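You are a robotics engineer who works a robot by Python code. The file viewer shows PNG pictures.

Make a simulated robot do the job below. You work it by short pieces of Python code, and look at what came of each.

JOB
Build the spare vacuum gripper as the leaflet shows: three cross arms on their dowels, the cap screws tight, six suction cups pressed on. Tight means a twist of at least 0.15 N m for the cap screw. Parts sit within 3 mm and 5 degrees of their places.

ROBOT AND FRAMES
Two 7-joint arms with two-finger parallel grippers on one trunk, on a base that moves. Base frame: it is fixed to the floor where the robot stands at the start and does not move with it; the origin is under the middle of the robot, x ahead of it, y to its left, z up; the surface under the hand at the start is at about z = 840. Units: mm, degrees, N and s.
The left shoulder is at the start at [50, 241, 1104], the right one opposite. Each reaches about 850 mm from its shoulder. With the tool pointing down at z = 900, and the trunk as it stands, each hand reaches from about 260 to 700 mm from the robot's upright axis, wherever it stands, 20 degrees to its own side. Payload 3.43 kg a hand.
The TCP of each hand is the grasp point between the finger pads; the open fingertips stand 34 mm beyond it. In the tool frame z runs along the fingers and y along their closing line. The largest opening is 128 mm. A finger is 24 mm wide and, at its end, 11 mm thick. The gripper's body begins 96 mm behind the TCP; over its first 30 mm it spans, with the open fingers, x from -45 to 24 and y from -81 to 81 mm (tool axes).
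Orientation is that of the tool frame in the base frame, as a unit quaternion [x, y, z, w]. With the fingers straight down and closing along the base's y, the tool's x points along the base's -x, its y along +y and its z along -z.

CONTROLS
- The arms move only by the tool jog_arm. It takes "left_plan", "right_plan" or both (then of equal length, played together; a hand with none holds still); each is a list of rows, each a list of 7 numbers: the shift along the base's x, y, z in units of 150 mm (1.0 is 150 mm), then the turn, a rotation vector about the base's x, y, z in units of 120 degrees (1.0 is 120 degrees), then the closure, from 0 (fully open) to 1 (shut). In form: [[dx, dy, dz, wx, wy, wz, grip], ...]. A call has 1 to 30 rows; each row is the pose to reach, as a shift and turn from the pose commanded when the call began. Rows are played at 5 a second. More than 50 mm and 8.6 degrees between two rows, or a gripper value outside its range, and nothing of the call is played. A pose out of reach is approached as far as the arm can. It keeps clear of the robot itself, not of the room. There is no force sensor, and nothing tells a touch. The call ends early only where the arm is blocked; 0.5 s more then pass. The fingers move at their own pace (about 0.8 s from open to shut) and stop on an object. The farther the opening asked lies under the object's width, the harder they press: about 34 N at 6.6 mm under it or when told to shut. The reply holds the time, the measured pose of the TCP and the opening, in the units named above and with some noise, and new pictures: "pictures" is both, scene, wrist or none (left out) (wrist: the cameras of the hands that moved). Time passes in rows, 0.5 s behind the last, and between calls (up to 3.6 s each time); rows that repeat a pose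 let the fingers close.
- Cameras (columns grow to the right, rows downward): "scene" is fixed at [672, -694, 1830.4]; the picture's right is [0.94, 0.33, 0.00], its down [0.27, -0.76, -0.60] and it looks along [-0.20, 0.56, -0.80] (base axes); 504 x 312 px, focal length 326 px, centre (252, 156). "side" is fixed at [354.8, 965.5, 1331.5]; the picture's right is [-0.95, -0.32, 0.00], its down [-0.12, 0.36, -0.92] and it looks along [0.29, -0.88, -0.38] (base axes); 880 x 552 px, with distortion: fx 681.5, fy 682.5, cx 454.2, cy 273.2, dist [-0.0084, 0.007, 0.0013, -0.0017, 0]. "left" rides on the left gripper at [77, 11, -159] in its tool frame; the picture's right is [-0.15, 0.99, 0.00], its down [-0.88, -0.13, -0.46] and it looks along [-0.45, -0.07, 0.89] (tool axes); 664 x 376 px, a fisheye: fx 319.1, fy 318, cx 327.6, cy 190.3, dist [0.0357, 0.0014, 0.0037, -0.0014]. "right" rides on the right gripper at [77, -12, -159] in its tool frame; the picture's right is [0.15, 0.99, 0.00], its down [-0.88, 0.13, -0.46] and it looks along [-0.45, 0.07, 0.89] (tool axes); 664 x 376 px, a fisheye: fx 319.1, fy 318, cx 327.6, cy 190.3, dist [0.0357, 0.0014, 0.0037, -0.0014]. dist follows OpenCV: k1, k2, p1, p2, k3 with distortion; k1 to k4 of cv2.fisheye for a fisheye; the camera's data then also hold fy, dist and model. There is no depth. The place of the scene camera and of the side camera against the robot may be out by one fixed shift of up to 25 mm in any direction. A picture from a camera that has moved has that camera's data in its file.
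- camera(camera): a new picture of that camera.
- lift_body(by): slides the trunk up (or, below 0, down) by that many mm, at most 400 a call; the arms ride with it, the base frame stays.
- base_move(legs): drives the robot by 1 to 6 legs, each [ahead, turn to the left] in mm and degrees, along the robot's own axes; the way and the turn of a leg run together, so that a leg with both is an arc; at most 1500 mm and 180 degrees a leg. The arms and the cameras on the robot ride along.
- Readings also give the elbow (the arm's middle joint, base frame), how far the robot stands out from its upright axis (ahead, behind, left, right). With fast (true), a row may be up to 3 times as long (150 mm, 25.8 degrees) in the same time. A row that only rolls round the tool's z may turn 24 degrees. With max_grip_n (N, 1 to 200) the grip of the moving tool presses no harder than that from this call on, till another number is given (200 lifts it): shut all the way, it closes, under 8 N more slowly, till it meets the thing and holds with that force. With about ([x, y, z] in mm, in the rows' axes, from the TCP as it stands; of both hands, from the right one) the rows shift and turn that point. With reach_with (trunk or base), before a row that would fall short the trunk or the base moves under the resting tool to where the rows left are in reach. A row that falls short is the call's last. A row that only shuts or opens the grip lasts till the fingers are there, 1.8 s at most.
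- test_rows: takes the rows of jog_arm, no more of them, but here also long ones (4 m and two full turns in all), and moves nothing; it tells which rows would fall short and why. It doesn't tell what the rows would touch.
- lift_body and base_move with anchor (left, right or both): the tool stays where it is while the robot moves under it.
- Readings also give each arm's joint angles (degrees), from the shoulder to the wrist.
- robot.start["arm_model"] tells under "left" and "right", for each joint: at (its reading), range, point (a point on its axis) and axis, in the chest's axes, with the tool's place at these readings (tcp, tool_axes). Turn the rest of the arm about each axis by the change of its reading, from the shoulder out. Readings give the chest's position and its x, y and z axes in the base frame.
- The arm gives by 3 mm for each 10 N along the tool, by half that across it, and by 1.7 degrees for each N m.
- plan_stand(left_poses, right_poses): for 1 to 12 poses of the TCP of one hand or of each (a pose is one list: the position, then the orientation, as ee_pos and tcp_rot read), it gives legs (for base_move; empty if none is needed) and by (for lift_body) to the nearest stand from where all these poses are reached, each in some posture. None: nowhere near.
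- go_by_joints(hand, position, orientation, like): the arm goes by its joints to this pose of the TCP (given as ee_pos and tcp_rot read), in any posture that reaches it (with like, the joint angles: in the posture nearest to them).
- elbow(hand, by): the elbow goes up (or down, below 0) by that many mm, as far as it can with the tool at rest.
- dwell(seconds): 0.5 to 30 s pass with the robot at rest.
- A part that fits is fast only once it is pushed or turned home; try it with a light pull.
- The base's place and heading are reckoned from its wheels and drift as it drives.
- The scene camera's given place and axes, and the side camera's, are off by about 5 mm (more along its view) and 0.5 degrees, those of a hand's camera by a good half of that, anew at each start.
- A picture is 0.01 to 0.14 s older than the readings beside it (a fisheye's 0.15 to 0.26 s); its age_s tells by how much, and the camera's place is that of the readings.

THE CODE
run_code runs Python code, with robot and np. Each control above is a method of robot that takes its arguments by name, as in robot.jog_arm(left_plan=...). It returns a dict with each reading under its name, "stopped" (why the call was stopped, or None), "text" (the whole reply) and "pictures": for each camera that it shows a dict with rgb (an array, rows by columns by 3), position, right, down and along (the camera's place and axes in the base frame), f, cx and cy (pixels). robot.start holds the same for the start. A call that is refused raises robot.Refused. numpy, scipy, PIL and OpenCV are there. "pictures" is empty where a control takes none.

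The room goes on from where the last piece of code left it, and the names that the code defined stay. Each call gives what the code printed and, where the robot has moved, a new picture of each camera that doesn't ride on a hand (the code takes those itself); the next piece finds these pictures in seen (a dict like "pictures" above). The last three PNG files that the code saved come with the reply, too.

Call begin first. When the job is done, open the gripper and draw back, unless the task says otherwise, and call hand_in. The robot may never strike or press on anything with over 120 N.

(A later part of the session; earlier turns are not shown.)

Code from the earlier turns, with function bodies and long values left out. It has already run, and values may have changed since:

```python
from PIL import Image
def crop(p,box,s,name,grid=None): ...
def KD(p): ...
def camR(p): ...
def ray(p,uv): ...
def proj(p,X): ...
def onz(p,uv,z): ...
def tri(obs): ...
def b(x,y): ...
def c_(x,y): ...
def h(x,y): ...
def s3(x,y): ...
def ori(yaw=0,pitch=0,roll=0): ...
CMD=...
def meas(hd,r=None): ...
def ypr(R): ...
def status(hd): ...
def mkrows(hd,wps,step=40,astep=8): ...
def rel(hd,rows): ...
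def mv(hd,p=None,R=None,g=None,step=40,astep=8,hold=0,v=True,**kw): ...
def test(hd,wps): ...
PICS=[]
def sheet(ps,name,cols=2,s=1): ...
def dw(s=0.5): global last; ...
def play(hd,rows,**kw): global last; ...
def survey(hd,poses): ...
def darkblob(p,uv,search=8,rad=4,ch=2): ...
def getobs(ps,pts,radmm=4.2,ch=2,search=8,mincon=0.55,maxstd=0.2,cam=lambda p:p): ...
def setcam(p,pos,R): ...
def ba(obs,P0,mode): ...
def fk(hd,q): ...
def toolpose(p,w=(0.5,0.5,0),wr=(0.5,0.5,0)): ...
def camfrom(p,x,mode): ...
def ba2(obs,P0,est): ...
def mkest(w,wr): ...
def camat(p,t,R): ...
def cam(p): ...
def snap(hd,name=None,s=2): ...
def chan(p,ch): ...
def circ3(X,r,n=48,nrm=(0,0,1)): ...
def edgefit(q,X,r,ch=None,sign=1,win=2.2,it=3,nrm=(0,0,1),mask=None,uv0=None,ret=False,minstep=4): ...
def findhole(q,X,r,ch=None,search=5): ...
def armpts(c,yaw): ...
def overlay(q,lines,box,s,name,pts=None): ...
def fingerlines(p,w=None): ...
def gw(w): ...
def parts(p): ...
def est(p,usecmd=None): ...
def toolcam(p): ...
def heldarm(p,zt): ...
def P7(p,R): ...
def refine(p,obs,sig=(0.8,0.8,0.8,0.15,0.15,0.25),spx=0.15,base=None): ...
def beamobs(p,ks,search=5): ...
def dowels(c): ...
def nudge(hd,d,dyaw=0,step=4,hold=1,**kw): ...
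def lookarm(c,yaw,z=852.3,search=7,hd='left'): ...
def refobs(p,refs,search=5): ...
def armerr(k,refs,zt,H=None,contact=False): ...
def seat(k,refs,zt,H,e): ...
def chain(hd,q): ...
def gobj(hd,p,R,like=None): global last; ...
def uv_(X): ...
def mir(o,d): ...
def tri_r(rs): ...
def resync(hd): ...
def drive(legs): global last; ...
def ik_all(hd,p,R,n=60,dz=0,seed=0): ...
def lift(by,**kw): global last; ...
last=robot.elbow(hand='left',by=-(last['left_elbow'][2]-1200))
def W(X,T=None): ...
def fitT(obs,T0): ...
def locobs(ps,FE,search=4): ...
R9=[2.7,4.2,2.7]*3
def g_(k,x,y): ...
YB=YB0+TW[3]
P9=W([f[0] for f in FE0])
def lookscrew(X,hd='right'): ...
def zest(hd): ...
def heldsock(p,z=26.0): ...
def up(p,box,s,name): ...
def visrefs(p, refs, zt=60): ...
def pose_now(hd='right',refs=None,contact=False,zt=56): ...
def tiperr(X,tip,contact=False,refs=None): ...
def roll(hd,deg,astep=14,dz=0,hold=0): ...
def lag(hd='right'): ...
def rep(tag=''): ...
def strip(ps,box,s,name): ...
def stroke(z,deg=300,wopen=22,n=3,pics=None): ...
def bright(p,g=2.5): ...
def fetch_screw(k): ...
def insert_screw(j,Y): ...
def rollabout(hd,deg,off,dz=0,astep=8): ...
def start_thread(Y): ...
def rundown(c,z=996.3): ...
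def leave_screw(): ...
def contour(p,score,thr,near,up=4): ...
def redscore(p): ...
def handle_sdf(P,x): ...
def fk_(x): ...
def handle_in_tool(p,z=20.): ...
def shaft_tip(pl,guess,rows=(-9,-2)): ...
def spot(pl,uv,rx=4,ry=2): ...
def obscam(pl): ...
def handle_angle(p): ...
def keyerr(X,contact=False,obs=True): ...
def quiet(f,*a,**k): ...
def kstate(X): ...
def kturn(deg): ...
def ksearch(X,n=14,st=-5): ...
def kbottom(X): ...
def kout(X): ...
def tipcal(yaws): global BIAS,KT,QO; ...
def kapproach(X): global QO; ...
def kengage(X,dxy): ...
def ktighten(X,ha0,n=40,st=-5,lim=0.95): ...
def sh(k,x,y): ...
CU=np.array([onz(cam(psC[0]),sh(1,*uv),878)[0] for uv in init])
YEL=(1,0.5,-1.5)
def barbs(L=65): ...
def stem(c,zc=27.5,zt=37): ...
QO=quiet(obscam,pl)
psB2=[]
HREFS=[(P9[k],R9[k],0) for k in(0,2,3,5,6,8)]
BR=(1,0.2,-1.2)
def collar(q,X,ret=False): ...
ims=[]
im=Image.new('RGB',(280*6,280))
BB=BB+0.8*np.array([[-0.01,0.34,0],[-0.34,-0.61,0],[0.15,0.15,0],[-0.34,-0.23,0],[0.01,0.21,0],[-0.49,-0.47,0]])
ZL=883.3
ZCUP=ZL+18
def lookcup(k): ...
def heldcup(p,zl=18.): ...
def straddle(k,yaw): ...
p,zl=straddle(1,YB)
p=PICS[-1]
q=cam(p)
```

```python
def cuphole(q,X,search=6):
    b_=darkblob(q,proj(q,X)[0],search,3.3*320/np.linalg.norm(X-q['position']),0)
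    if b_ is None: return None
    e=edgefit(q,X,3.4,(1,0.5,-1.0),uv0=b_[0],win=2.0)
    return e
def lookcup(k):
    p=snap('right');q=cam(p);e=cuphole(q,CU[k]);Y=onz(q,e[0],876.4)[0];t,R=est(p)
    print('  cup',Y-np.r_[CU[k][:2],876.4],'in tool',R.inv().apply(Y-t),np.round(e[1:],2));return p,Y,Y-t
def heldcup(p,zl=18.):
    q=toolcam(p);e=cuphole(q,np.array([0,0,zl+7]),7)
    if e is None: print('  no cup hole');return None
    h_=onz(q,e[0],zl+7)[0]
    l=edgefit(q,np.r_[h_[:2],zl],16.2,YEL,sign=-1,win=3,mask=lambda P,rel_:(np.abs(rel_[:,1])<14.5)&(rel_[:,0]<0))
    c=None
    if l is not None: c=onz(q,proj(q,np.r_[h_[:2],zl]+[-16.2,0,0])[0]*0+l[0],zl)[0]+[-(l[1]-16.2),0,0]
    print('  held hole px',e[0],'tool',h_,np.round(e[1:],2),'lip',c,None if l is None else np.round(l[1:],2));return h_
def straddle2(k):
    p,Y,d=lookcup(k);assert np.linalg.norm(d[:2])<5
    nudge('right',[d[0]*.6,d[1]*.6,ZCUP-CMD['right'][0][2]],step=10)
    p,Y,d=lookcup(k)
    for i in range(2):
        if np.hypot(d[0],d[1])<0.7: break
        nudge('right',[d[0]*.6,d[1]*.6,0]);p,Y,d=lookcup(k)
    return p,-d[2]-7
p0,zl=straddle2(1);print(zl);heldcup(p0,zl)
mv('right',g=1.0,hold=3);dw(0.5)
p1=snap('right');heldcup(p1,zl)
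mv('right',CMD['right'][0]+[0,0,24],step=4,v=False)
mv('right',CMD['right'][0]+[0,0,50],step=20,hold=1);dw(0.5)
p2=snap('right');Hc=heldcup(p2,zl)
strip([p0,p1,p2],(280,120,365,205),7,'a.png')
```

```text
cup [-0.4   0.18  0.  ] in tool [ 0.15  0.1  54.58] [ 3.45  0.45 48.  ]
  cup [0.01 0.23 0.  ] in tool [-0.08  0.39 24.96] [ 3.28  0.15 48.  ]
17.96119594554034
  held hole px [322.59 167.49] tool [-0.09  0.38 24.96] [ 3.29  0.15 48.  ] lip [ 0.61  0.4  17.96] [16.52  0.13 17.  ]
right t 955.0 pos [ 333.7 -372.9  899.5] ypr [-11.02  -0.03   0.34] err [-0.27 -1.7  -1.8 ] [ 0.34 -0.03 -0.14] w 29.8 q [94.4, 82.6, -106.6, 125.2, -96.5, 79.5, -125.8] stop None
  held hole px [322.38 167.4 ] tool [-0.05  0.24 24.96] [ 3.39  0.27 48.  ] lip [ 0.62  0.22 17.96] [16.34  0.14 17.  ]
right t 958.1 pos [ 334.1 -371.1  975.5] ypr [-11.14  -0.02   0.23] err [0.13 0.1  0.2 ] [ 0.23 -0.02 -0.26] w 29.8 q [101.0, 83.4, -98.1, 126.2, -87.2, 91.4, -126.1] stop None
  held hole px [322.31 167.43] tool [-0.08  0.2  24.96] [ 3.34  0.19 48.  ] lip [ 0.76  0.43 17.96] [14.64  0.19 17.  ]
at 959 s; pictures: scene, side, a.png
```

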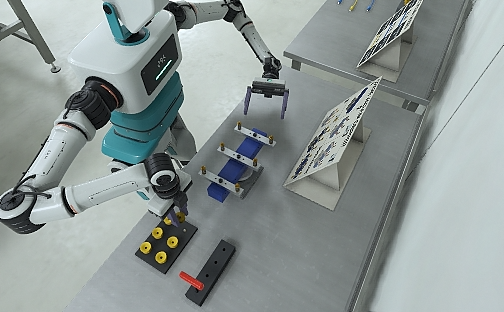

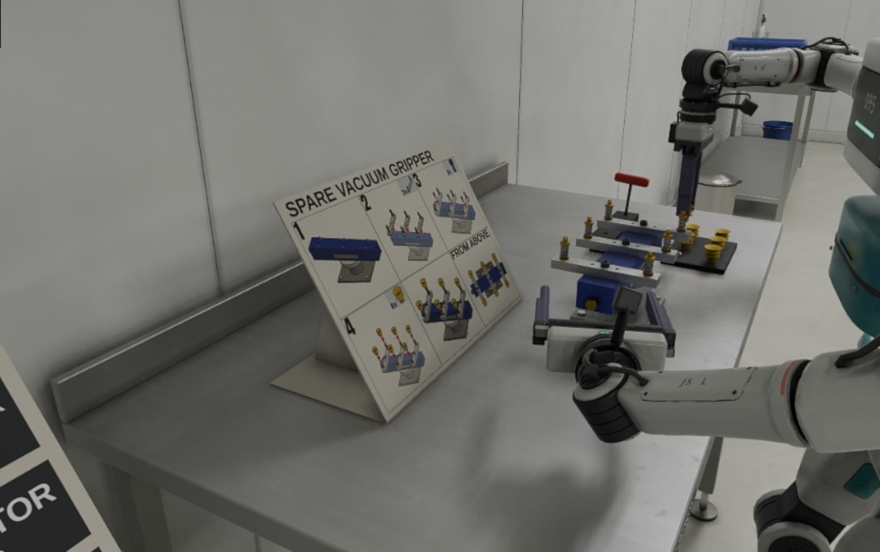

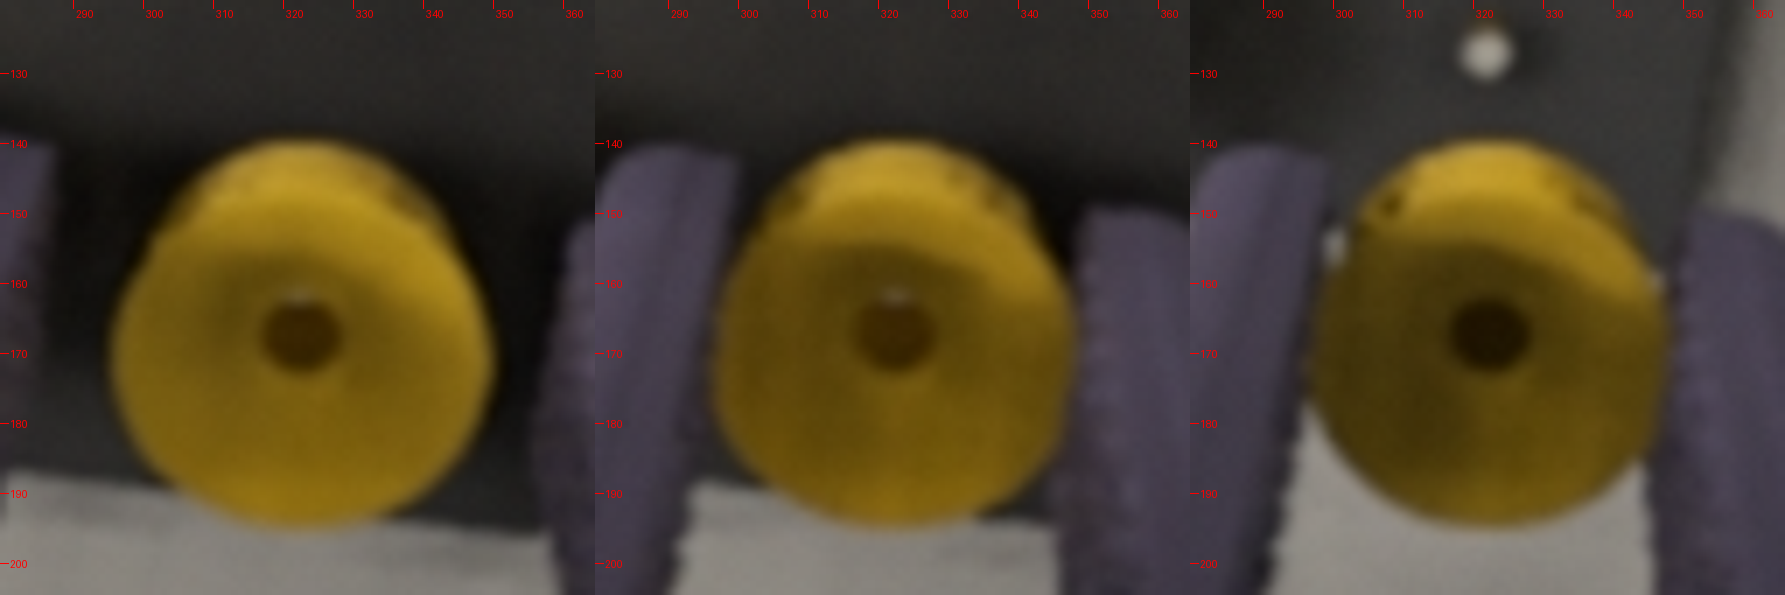

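```python
import inspect
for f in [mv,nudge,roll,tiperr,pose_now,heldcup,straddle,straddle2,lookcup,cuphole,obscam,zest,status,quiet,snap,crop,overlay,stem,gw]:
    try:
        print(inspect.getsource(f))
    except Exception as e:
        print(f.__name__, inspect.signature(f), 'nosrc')
print(BB); print(CU); print(HREFS); print(Hc, zl)
status()
```

```text
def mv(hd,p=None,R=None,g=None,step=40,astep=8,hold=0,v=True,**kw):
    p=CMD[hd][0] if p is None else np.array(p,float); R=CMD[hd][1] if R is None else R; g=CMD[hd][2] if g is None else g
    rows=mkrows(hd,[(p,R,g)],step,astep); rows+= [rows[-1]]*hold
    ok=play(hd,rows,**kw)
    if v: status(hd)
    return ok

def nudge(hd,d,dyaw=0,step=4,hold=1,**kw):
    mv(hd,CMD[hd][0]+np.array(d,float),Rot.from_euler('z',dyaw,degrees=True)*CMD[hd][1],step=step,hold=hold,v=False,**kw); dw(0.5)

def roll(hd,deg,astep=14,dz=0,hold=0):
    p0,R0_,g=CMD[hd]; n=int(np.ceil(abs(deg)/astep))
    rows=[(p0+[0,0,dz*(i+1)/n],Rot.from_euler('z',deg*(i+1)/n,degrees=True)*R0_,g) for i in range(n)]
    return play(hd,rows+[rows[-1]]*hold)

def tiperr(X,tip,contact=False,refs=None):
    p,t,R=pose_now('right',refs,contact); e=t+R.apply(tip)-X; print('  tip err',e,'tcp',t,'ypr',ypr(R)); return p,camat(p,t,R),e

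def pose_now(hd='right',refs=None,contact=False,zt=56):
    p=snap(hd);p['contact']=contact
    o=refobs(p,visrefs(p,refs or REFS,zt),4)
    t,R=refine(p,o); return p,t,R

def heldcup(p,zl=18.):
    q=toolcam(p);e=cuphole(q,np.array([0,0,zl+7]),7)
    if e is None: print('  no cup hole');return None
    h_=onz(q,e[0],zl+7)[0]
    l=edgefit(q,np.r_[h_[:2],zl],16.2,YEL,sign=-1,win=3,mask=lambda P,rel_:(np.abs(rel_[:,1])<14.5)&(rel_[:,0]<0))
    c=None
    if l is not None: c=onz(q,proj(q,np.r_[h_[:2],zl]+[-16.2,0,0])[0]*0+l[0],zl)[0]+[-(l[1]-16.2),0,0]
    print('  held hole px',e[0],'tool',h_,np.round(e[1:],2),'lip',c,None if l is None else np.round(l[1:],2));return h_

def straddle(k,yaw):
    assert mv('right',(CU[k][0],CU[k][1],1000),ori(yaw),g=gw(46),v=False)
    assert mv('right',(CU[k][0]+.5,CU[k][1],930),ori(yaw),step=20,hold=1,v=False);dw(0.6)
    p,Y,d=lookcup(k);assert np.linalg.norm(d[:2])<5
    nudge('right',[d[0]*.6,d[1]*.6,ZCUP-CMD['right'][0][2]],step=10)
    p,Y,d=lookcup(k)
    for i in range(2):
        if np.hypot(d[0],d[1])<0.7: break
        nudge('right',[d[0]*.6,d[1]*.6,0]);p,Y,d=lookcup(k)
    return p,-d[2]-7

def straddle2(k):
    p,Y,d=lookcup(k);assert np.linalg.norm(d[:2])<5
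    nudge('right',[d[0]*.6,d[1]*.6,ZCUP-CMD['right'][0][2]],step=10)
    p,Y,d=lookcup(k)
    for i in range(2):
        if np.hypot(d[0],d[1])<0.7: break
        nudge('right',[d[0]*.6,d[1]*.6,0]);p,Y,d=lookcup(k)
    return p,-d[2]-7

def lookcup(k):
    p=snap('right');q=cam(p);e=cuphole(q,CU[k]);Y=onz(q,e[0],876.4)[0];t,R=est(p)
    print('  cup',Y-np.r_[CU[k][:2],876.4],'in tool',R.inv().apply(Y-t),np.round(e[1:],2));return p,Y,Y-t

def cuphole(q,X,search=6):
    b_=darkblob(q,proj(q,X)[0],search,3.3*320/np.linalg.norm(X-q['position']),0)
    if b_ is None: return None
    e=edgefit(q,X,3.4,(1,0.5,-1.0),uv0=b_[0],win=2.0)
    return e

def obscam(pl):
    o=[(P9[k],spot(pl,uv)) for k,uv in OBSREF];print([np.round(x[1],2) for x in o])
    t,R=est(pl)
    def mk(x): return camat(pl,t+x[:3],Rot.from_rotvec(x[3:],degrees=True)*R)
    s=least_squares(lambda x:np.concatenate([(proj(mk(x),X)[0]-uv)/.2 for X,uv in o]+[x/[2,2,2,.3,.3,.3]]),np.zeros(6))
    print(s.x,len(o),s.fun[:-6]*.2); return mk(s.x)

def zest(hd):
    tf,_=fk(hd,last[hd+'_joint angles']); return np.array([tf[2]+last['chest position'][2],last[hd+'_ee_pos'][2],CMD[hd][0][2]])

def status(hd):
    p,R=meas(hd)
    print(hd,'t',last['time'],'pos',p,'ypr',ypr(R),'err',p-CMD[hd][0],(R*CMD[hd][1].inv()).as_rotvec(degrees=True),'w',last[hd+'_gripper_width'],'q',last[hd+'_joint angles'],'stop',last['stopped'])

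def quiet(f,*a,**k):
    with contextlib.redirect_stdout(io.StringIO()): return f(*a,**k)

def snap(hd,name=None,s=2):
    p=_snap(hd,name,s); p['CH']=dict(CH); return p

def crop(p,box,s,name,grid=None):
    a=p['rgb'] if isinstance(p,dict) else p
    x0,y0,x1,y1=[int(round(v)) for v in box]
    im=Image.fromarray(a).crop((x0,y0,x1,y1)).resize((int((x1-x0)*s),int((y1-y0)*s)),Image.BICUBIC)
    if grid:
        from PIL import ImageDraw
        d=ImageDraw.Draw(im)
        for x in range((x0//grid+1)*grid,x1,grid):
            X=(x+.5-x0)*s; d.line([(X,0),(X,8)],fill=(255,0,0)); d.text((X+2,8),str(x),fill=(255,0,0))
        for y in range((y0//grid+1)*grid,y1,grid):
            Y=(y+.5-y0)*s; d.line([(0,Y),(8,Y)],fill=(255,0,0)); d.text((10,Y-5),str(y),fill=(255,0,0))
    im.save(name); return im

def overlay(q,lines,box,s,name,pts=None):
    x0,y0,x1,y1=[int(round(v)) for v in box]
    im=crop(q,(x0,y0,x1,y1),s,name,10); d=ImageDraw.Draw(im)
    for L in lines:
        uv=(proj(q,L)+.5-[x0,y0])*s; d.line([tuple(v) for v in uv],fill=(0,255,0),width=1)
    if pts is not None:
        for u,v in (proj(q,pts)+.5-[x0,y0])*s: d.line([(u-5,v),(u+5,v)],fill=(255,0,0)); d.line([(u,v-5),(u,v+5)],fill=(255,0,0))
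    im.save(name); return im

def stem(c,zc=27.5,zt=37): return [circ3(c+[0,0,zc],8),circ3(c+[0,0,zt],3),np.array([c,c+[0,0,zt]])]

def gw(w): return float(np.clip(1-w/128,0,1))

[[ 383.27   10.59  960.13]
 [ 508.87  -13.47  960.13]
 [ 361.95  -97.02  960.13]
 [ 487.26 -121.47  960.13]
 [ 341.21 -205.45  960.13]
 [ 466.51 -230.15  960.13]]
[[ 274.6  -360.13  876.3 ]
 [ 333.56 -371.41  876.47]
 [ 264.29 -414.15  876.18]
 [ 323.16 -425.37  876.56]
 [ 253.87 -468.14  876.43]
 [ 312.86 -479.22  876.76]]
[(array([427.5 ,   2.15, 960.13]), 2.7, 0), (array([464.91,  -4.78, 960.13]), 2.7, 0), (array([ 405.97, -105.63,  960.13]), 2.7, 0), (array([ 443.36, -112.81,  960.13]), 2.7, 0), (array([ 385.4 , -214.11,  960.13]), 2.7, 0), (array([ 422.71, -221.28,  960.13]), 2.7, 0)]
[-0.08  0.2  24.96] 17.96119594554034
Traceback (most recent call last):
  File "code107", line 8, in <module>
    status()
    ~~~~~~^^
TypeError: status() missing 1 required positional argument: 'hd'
at 959 s; pictures: none, as the robot has not moved
```

```python
status('right');status('left')
print(test('right',[((334,-371,1090),ori(YB)),((BB[1][0],BB[1][1],1090),ori(YB)),((BB[1][0],BB[1][1],1037),ori(YB))]))
mv('right',(334,-371,1095),ori(YB),step=20)
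p=snap('right','r.png'); heldcup(p)
pl=snap('left','l.png')
```

```text
right t 958.6 pos [ 333.8 -370.8  975. ] ypr [-11.14  -0.14   0.22] err [-0.17  0.4  -0.3 ] [ 0.24  0.09 -0.26] w 29.8 q [100.9, 83.3, -98.2, 126.2, -87.2, 91.3, -126.1] stop None
left t 958.6 pos [438.5 137.6 956.5] ypr [ 98.68 -88.16  -1.53] err [ 0.54 -0.47 -1.  ] [-0.15 -0.08  0.21] w 127.9 q [54.0, 64.9, -86.2, 94.4, 2.9, 51.2, -124.4] stop None
every row is in reach
None
right t 960.2 pos [ 333.1 -371.2 1095.2] ypr [-11.14  -0.14   0.22] err [-0.9 -0.2  0.2] [ 0.24  0.09 -0.26] w 29.8 q [112.1, 79.2, -87.1, 120.4, -73.2, 108.7, -124.8] stop None
  held hole px [322.39 167.34] tool [-0.02  0.24 25.  ] [ 3.26  0.19 48.  ] lip [ 0.19  0.02 18.  ] [14.69  0.14 17.  ]
at 960 s; pictures: scene, side, r.png, l.png
```

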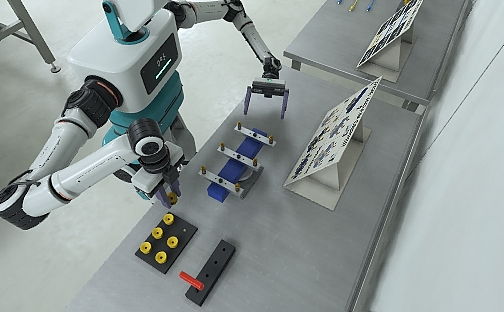

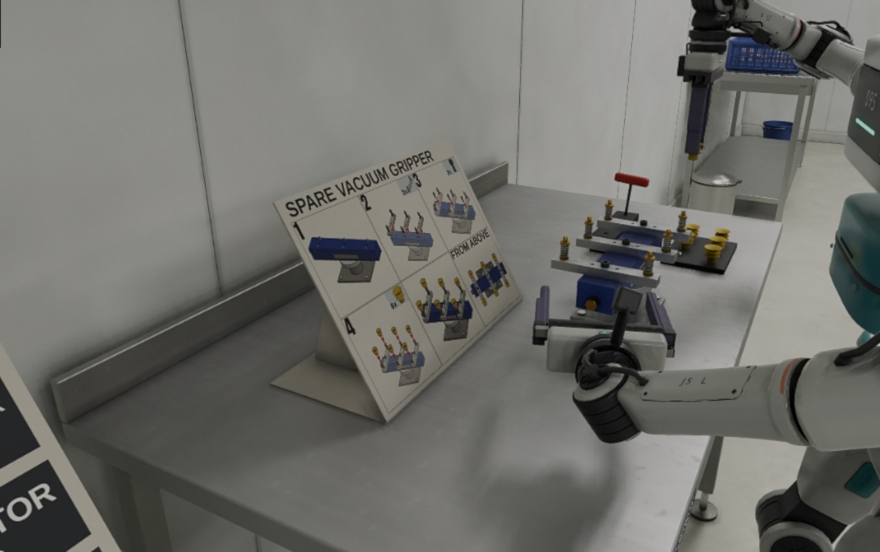

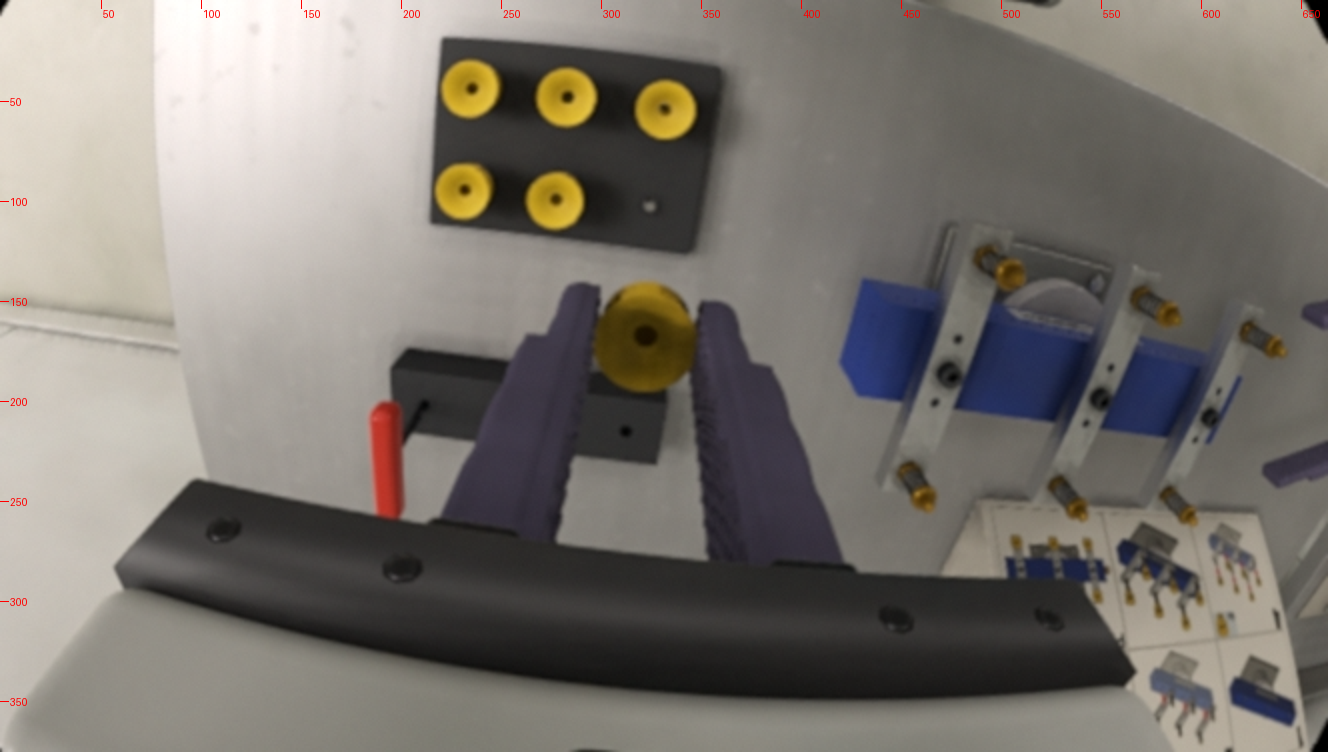

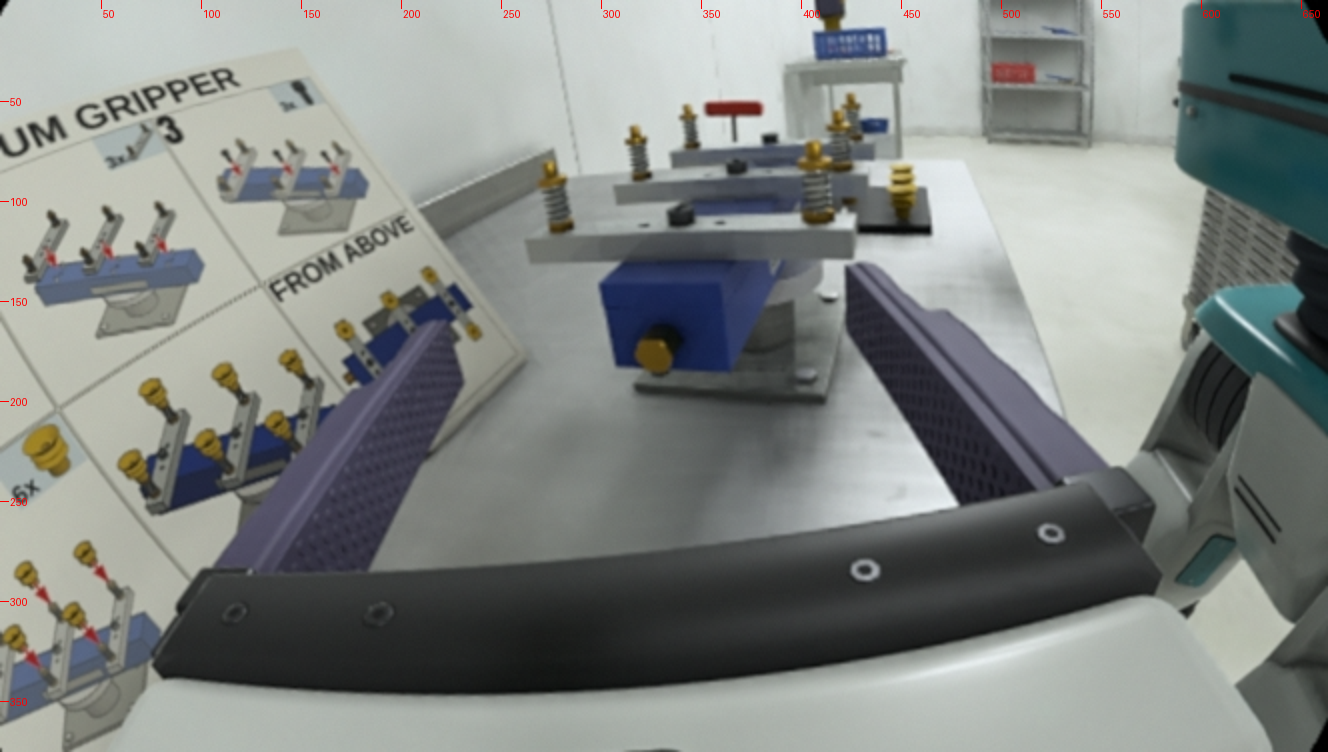

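```python
k=1
mv('right',(BB[k][0],BB[k][1],1095),ori(YB),step=25,v=False)
mv('right',(BB[k][0],BB[k][1],1062),ori(YB),step=15,hold=1);dw(0.6)
TIP=np.array([-0.05,0.2,51.])
p,q,e=tiperr(BB[k]+[0,0,35.5],TIP)
heldcup(p)
overlay(q,stem(BB[k],26.3,35.5),(240,60,420,220),5,'r.png',pts=np.array([h[0] for h in HREFS]))
pl=snap('left','l.png'); qo=obscam(pl)
crop(pl,(234,0,334,130),7,'l2.png',10)
```

```text
right t 964.8 pos [ 509.1  -13.4 1061.4] ypr [-11.14  -0.14   0.22] err [ 0.23  0.07 -0.6 ] [ 0.24  0.09 -0.26] w 29.8 q [103.0, 6.0, -91.3, 66.8, -78.0, 95.0, -107.6] stop None
  refine [-0.33 -0.46  0.97  0.15  0.04  0.02] res px [-0.15 -0.03  0.24  0.17 -0.14 -0.17 -0.09 -0.01  0.03  0.03  0.12 -0.  ]
  tip err [-0.46 -0.11 16.  ] tcp [ 508.41  -14.06 1062.63] ypr [-11.13  -0.16   0.31]
  held hole px [322.25 167.53] tool [-0.16  0.17 25.  ] [ 3.36  0.26 48.  ] lip [ 0.85  0.2  18.  ] [15.04  0.21 17.  ]
[array([322.12, 112.3 ]), array([359.96, 111.04]), array([353.62,  87.13]), array([383.69,  85.53])]
[ 0.48  0.47  2.03  0.12 -0.08 -0.12] 4 [-0.22  0.06  0.16 -0.11  0.24 -0.09 -0.18  0.15]
at 965 s; pictures: scene, side, r.png, l.png, l2.png
```

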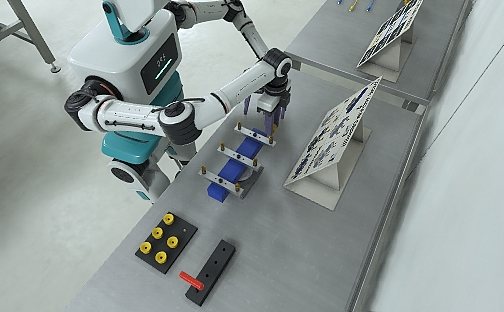

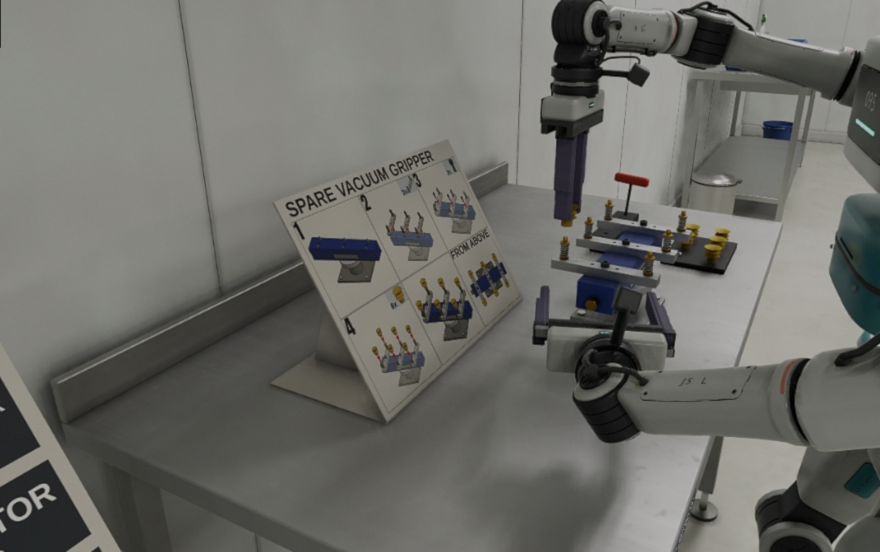

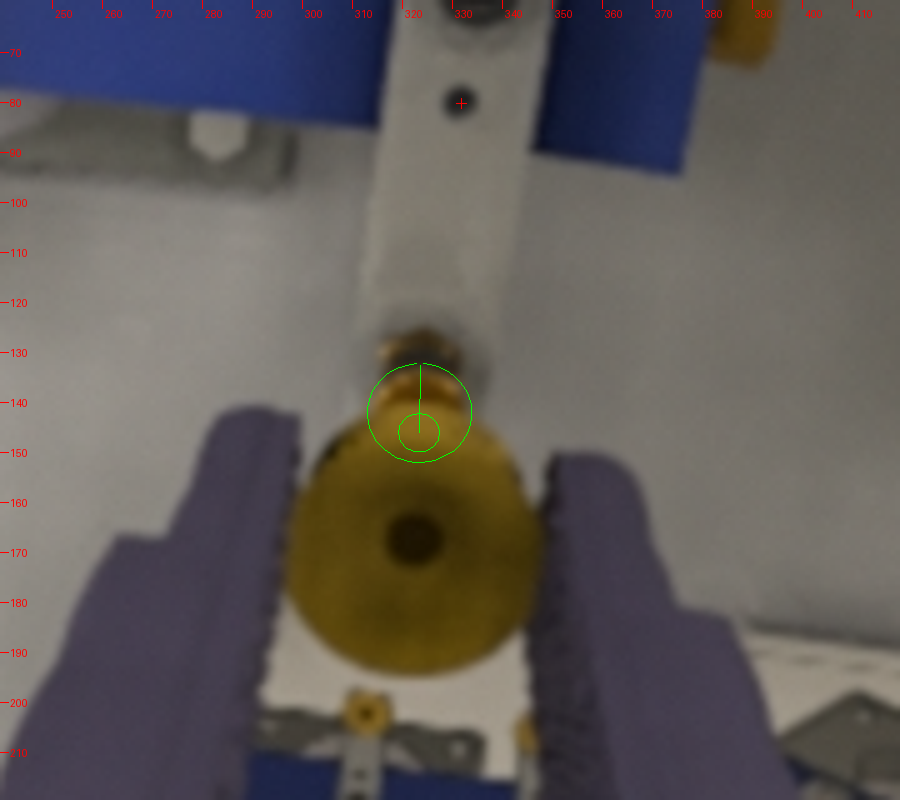

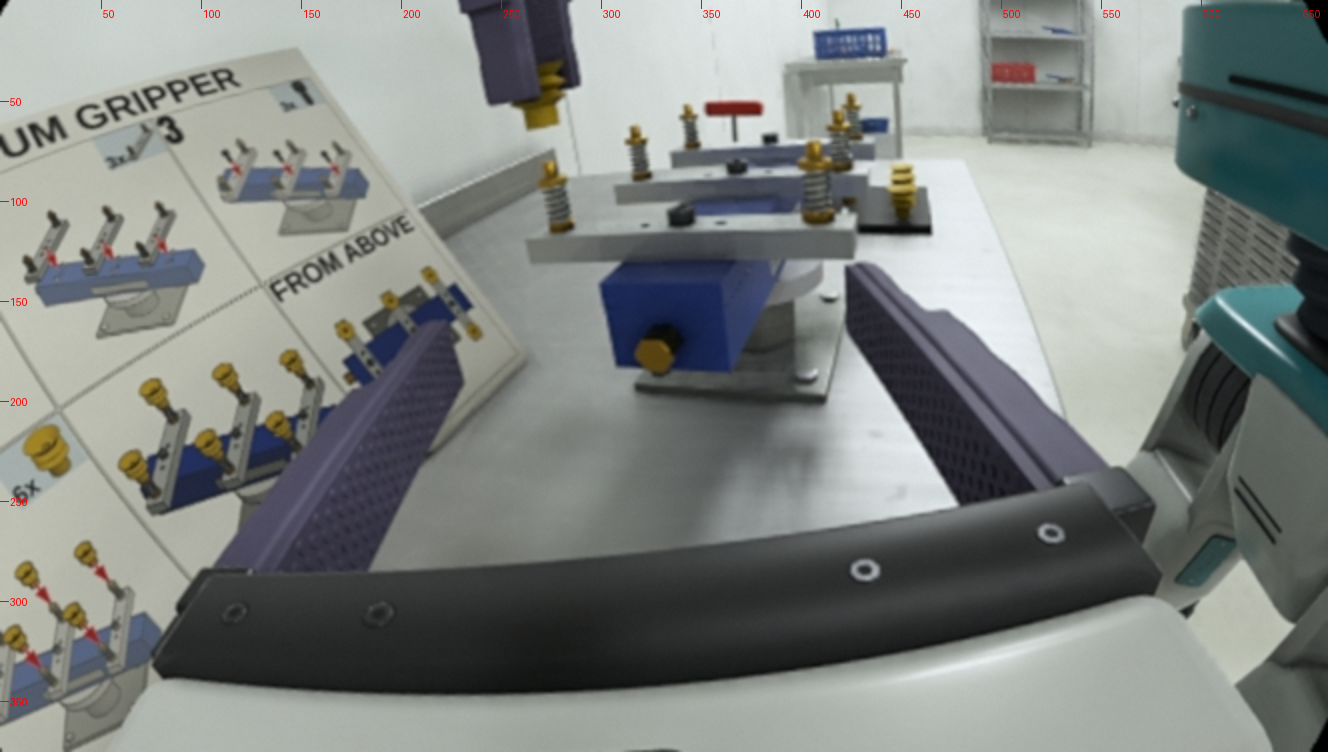

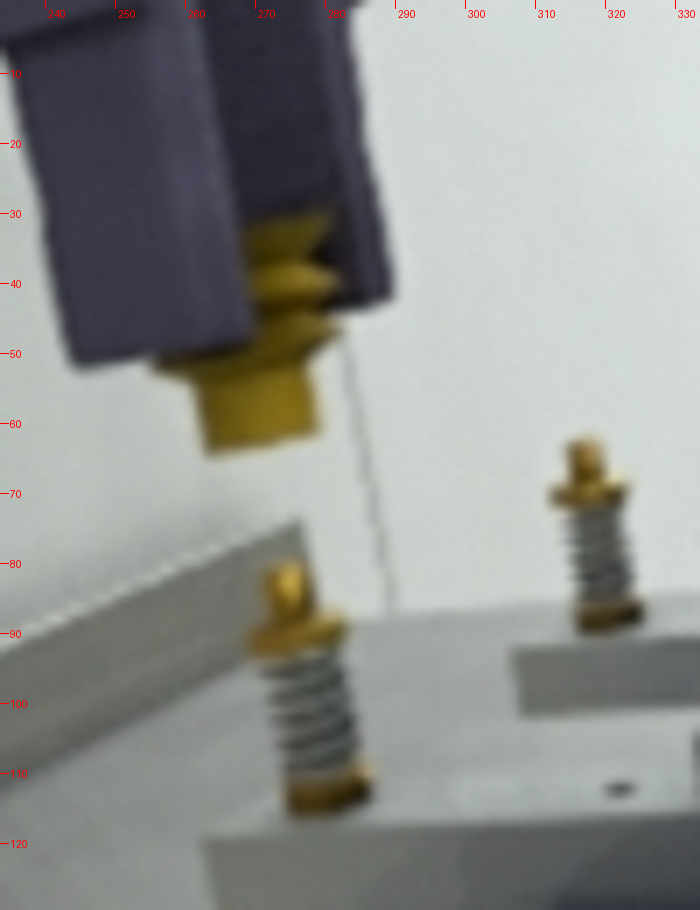

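```python
B=BB[k]+[0,0,35.5]+e
overlay(qo,stem(BB[k],26.3,35.5)+[circ3(B,8),circ3(B+[0,0,33],16.2),np.array([B-[0,0,10],B+[0,0,33]])],(244,20,314,120),9,'l2.png')
```

```text
at 965 s; pictures: l2.png
```

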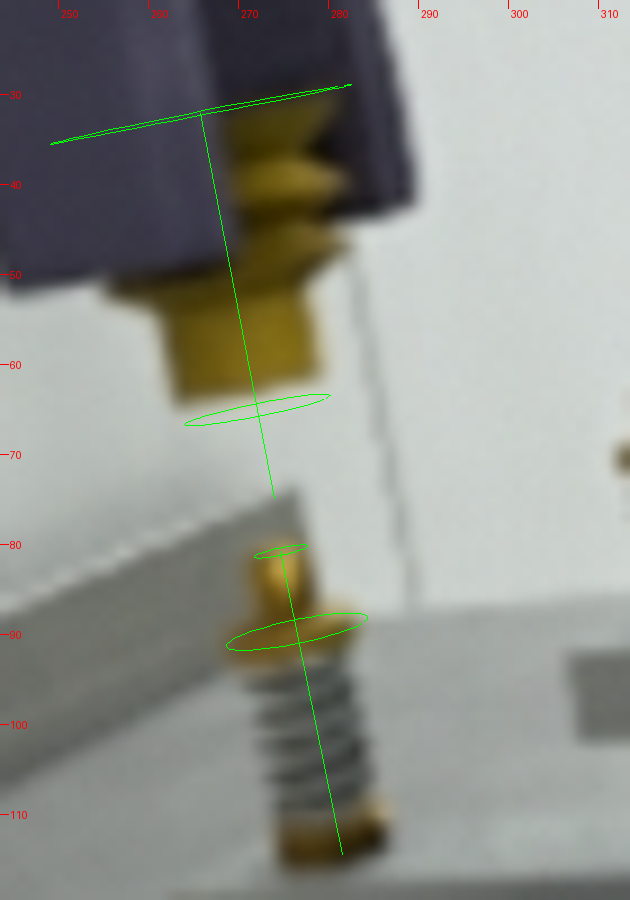

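```python
TIP=np.array([-0.1,0.2,48.3])
def obsview(k,e,name='l2.png',s=9,half=35):
    pl=snap('left'); qo=quiet(obscam,pl); B=BB[k]+[0,0,35.5]+e
    u,v=proj(qo,BB[k]+[0,0,35.5])[0]
    box=(u-half,v-45,u+half,v+40)
    a=crop(pl,box,s,'a.png',10); b=overlay(qo,stem(BB[k],26.3,35.5)+[circ3(B,8),circ3(B+[0,0,30.3],16.2),np.array([B-[0,0,3],B+[0,0,30]])],box,s,'b.png')
    im=Image.new('RGB',(a.width+b.width,a.height)); im.paste(a,(0,0)); im.paste(b,(a.width,0))
    import os; os.remove('a.png'); os.remove('b.png'); im.save(name); return pl,qo
nudge('right',[0.1,0,-15.5],step=5)
p,q,e=tiperr(BB[k]+[0,0,35.5],TIP); heldcup(p)
pl,qo=obsview(k,e)
```

```text
refine [-0.21 -0.14  1.05  0.16  0.08  0.06] res px [-0.12 -0.01  0.21  0.18 -0.14 -0.13 -0.07 -0.13 -0.05  0.01  0.19  0.06]
  tip err [0.3  0.4  3.62] tcp [ 509.14  -13.54 1047.55] ypr [-11.12  -0.2    0.31]
  held hole px [322.36 167.59] tool [-0.19  0.25 25.  ] [ 3.4   0.21 48.  ] lip [ 0.9   0.12 18.  ] [15.28  0.19 17.  ]
at 967 s; pictures: scene, side, l2.png
```

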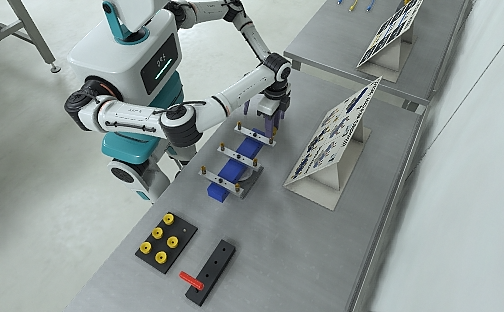

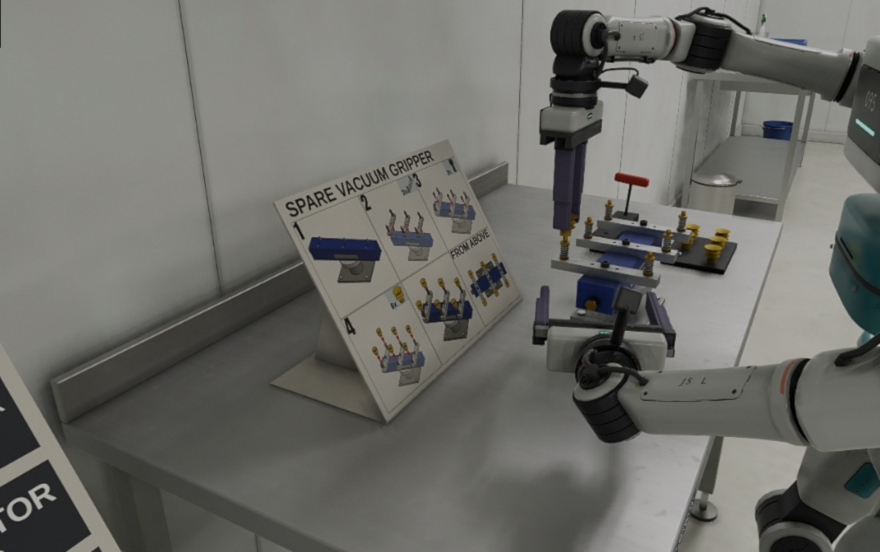

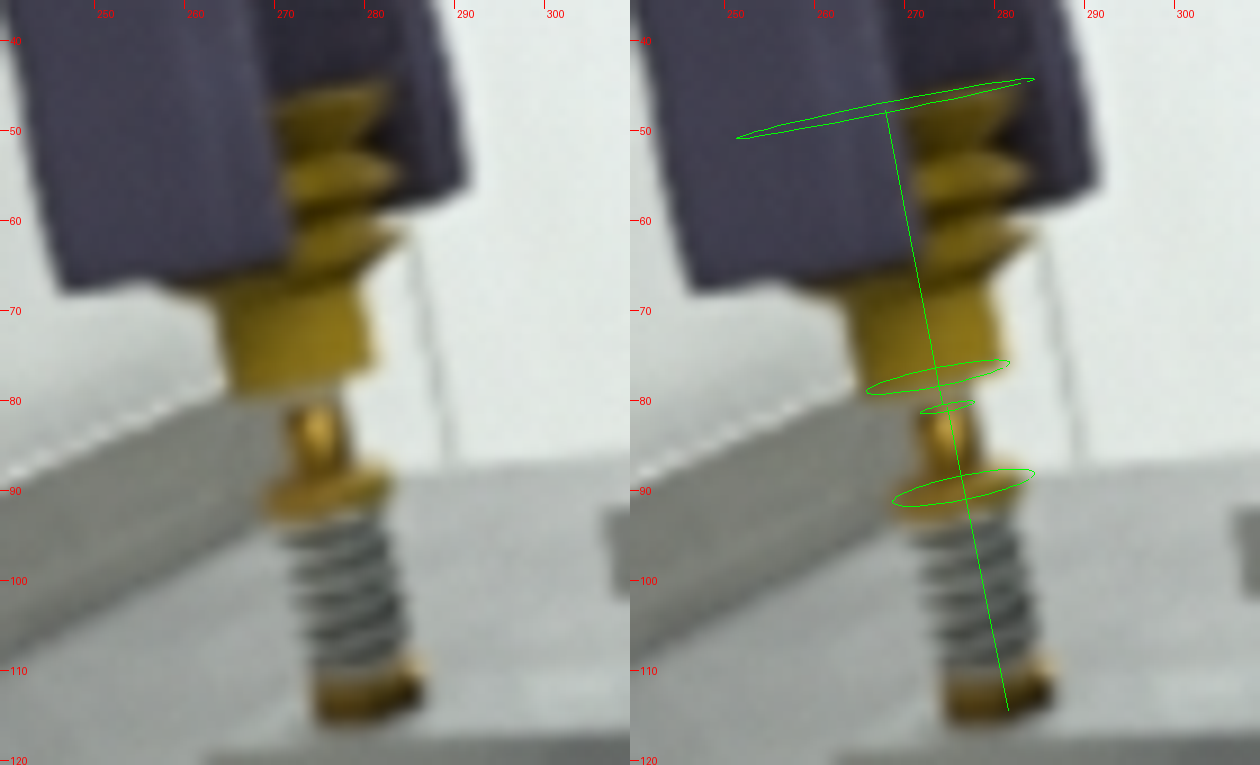

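```python
def obsstrip(k,ps,name='l2.png',s=6,half=24):
    u,v=proj(QO,BB[k]+[0,0,35.5])[0]
    ims=[crop(p_,(u-half,v-42,u+half,v+38),s,'a.png',10) for p_ in ps]
    im=Image.new('RGB',(sum(i.width for i in ims),ims[0].height)); x=0
    for i in ims: im.paste(i,(x,0)); x+=i.width
    import os; os.remove('a.png'); im.save(name)
ps=[]
for dz in [-5,-3,-3,-2]:
    nudge('right',[0,0,dz],step=2)
    p,q,e=tiperr(BB[k]+[0,0,35.5],TIP,contact=True); heldcup(p); print(zest('right'),last['right_gripper_width'])
    ps.append(snap('left'))
obsstrip(k,ps)
```

```text
refine [ 0.29 -0.55  1.11  0.07  0.03 -0.03] res px [-0.11  0.08  0.22  0.05 -0.14 -0.11 -0.08 -0.04  0.02  0.02  0.09  0.  ]
  tip err [-0.29  0.3  -1.34] tcp [ 508.46  -13.58 1042.59] ypr [-11.12  -0.08   0.27]
  held hole px [322.41 167.38] tool [-0.05  0.26 25.  ] [ 3.36  0.2  48.  ] lip [ 0.81  0.05 18.  ] [14.99  0.14 17.  ]
[1041.43 1041.8  1041.5 ] 29.8
  refine [ 0.02 -0.16  0.85  0.12  0.07  0.01] res px [-0.19  0.08  0.24  0.11 -0.16 -0.22 -0.   -0.02 -0.02  0.01  0.13  0.05]
  tip err [-0.17  0.56 -4.51] tcp [ 508.67  -13.28 1039.42] ypr [-11.1   -0.17   0.2 ]
  held hole px [322.44 167.45] tool [-0.1   0.28 25.  ] [ 3.35  0.14 48.  ] lip [ 0.9   0.06 18.  ] [15.28  0.14 17.  ]
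[1038.02 1038.9  1038.5 ] 29.8
  refine [-0.28 -0.34  0.63  0.11  0.09  0.03] res px [-0.17  0.14  0.23  0.03 -0.19 -0.23  0.01 -0.   -0.03 -0.02  0.16  0.07]
  tip err [ 0.16  0.15 -7.  ] tcp [ 508.96  -13.71 1036.93] ypr [-11.11  -0.13   0.23]
  held hole px [322.32 167.58] tool [-0.19  0.22 25.  ] [ 3.31  0.2  48.  ] lip [ 0.91  0.14 18.  ] [15.71  0.19 17.  ]
[1035.89 1036.2  1035.5 ] 29.8
  refine [-0.58 -0.23  0.53  0.09  0.1   0.02] res px [-0.13  0.13  0.19  0.02 -0.12 -0.2  -0.04 -0.05 -0.07 -0.01  0.18  0.08]
  tip err [ 0.2   0.12 -7.09] tcp [ 508.98  -13.75 1036.84] ypr [-11.11  -0.11   0.25]
  held hole px [322.43 167.53] tool [-0.15  0.28 25.  ] [ 3.31  0.26 48.  ] lip [ 0.94  0.1  18.  ] [15.73  0.21 17.  ]
[1035.98 1036.2  1033.5 ] 29.8
at 972 s; pictures: scene, side, l2.png
```

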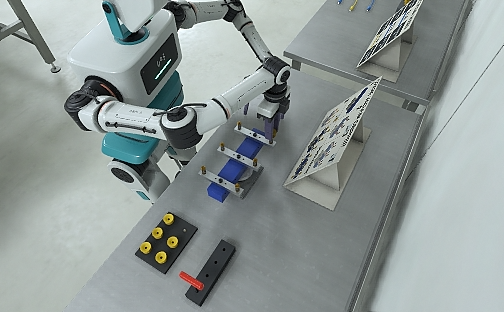

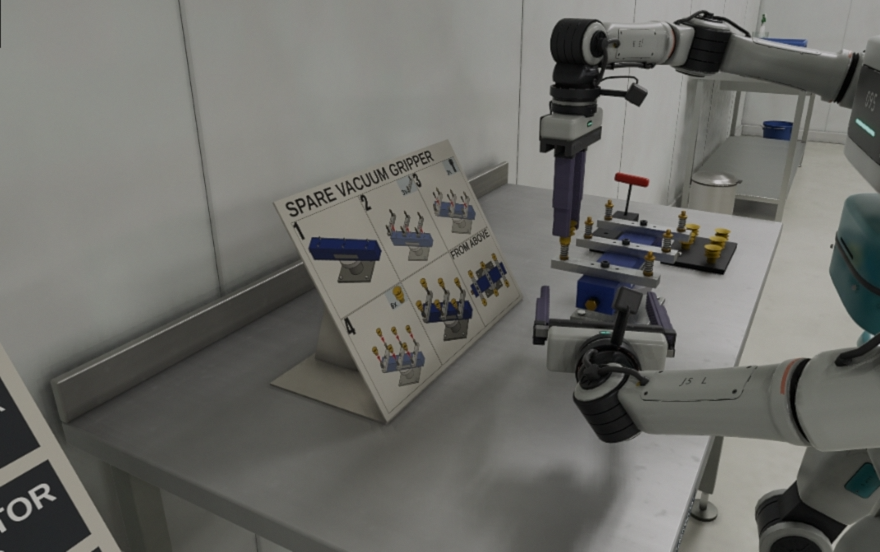

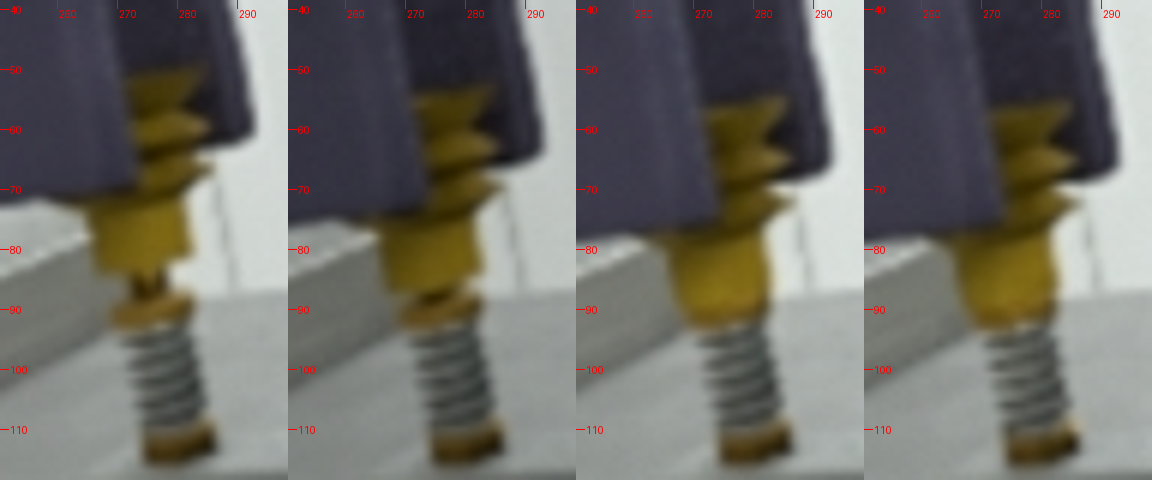

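```python
ps=[]
for dz in [-2,-2,-2]:
    nudge('right',[0,0,dz],step=1)
    p,q,e=tiperr(BB[k]+[0,0,35.5],TIP,contact=True); heldcup(p); print(zest('right'),last['right_gripper_width'])
    ps.append(snap('left'))
obsstrip(k,ps,s=8)
```

```text
refine [-0.28 -0.45  0.99  0.19  0.08  0.02] res px [-0.19  0.1   0.31  0.1  -0.21 -0.19 -0.07 -0.08 -0.    0.04  0.18  0.02]
  tip err [ 0.25  0.09 -6.86] tcp [ 508.89  -13.87 1037.07] ypr [-11.13   0.03   0.39]
  held hole px [322.37 167.33] tool [-0.02  0.23 25.  ] [ 3.36  0.26 48.  ] lip [ 1.02  0.23 18.  ] [15.52  0.23 17.  ]
[1035.78 1036.2  1031.5 ] 29.8
  refine [-0.7  -0.47  1.06  0.13  0.1   0.05] res px [-0.16  0.14  0.3   0.02 -0.19 -0.19 -0.08 -0.03  0.    0.08  0.14 -0.05]
  tip err [ 0.27  0.13 -7.12] tcp [ 508.91  -13.77 1036.81] ypr [-11.1    0.04   0.31]
  held hole px [322.39 167.45] tool [-0.1   0.26 25.  ] [ 3.31  0.3  48.  ] lip [ 0.97  0.12 18.  ] [15.2   0.25 17.  ]
[1034.88 1036.1  1029.5 ] 29.8
  refine [-0.63 -0.48  1.09  0.14  0.09  0.03] res px [-0.2   0.03  0.3   0.1  -0.14 -0.17 -0.08  0.02 -0.02  0.07  0.15 -0.08]
  tip err [ 0.33  0.13 -7.11] tcp [ 508.95  -13.78 1036.81] ypr [-11.11   0.06   0.32]
  held hole px [322.3  167.62] tool [-0.22  0.21 25.  ] [ 3.32  0.24 48.  ] lip [ 1.01  0.14 18.  ] [15.42  0.26 17.  ]
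[1034.88 1036.1  1027.5 ] 29.8
at 976 s; pictures: scene, side, l2.png
```

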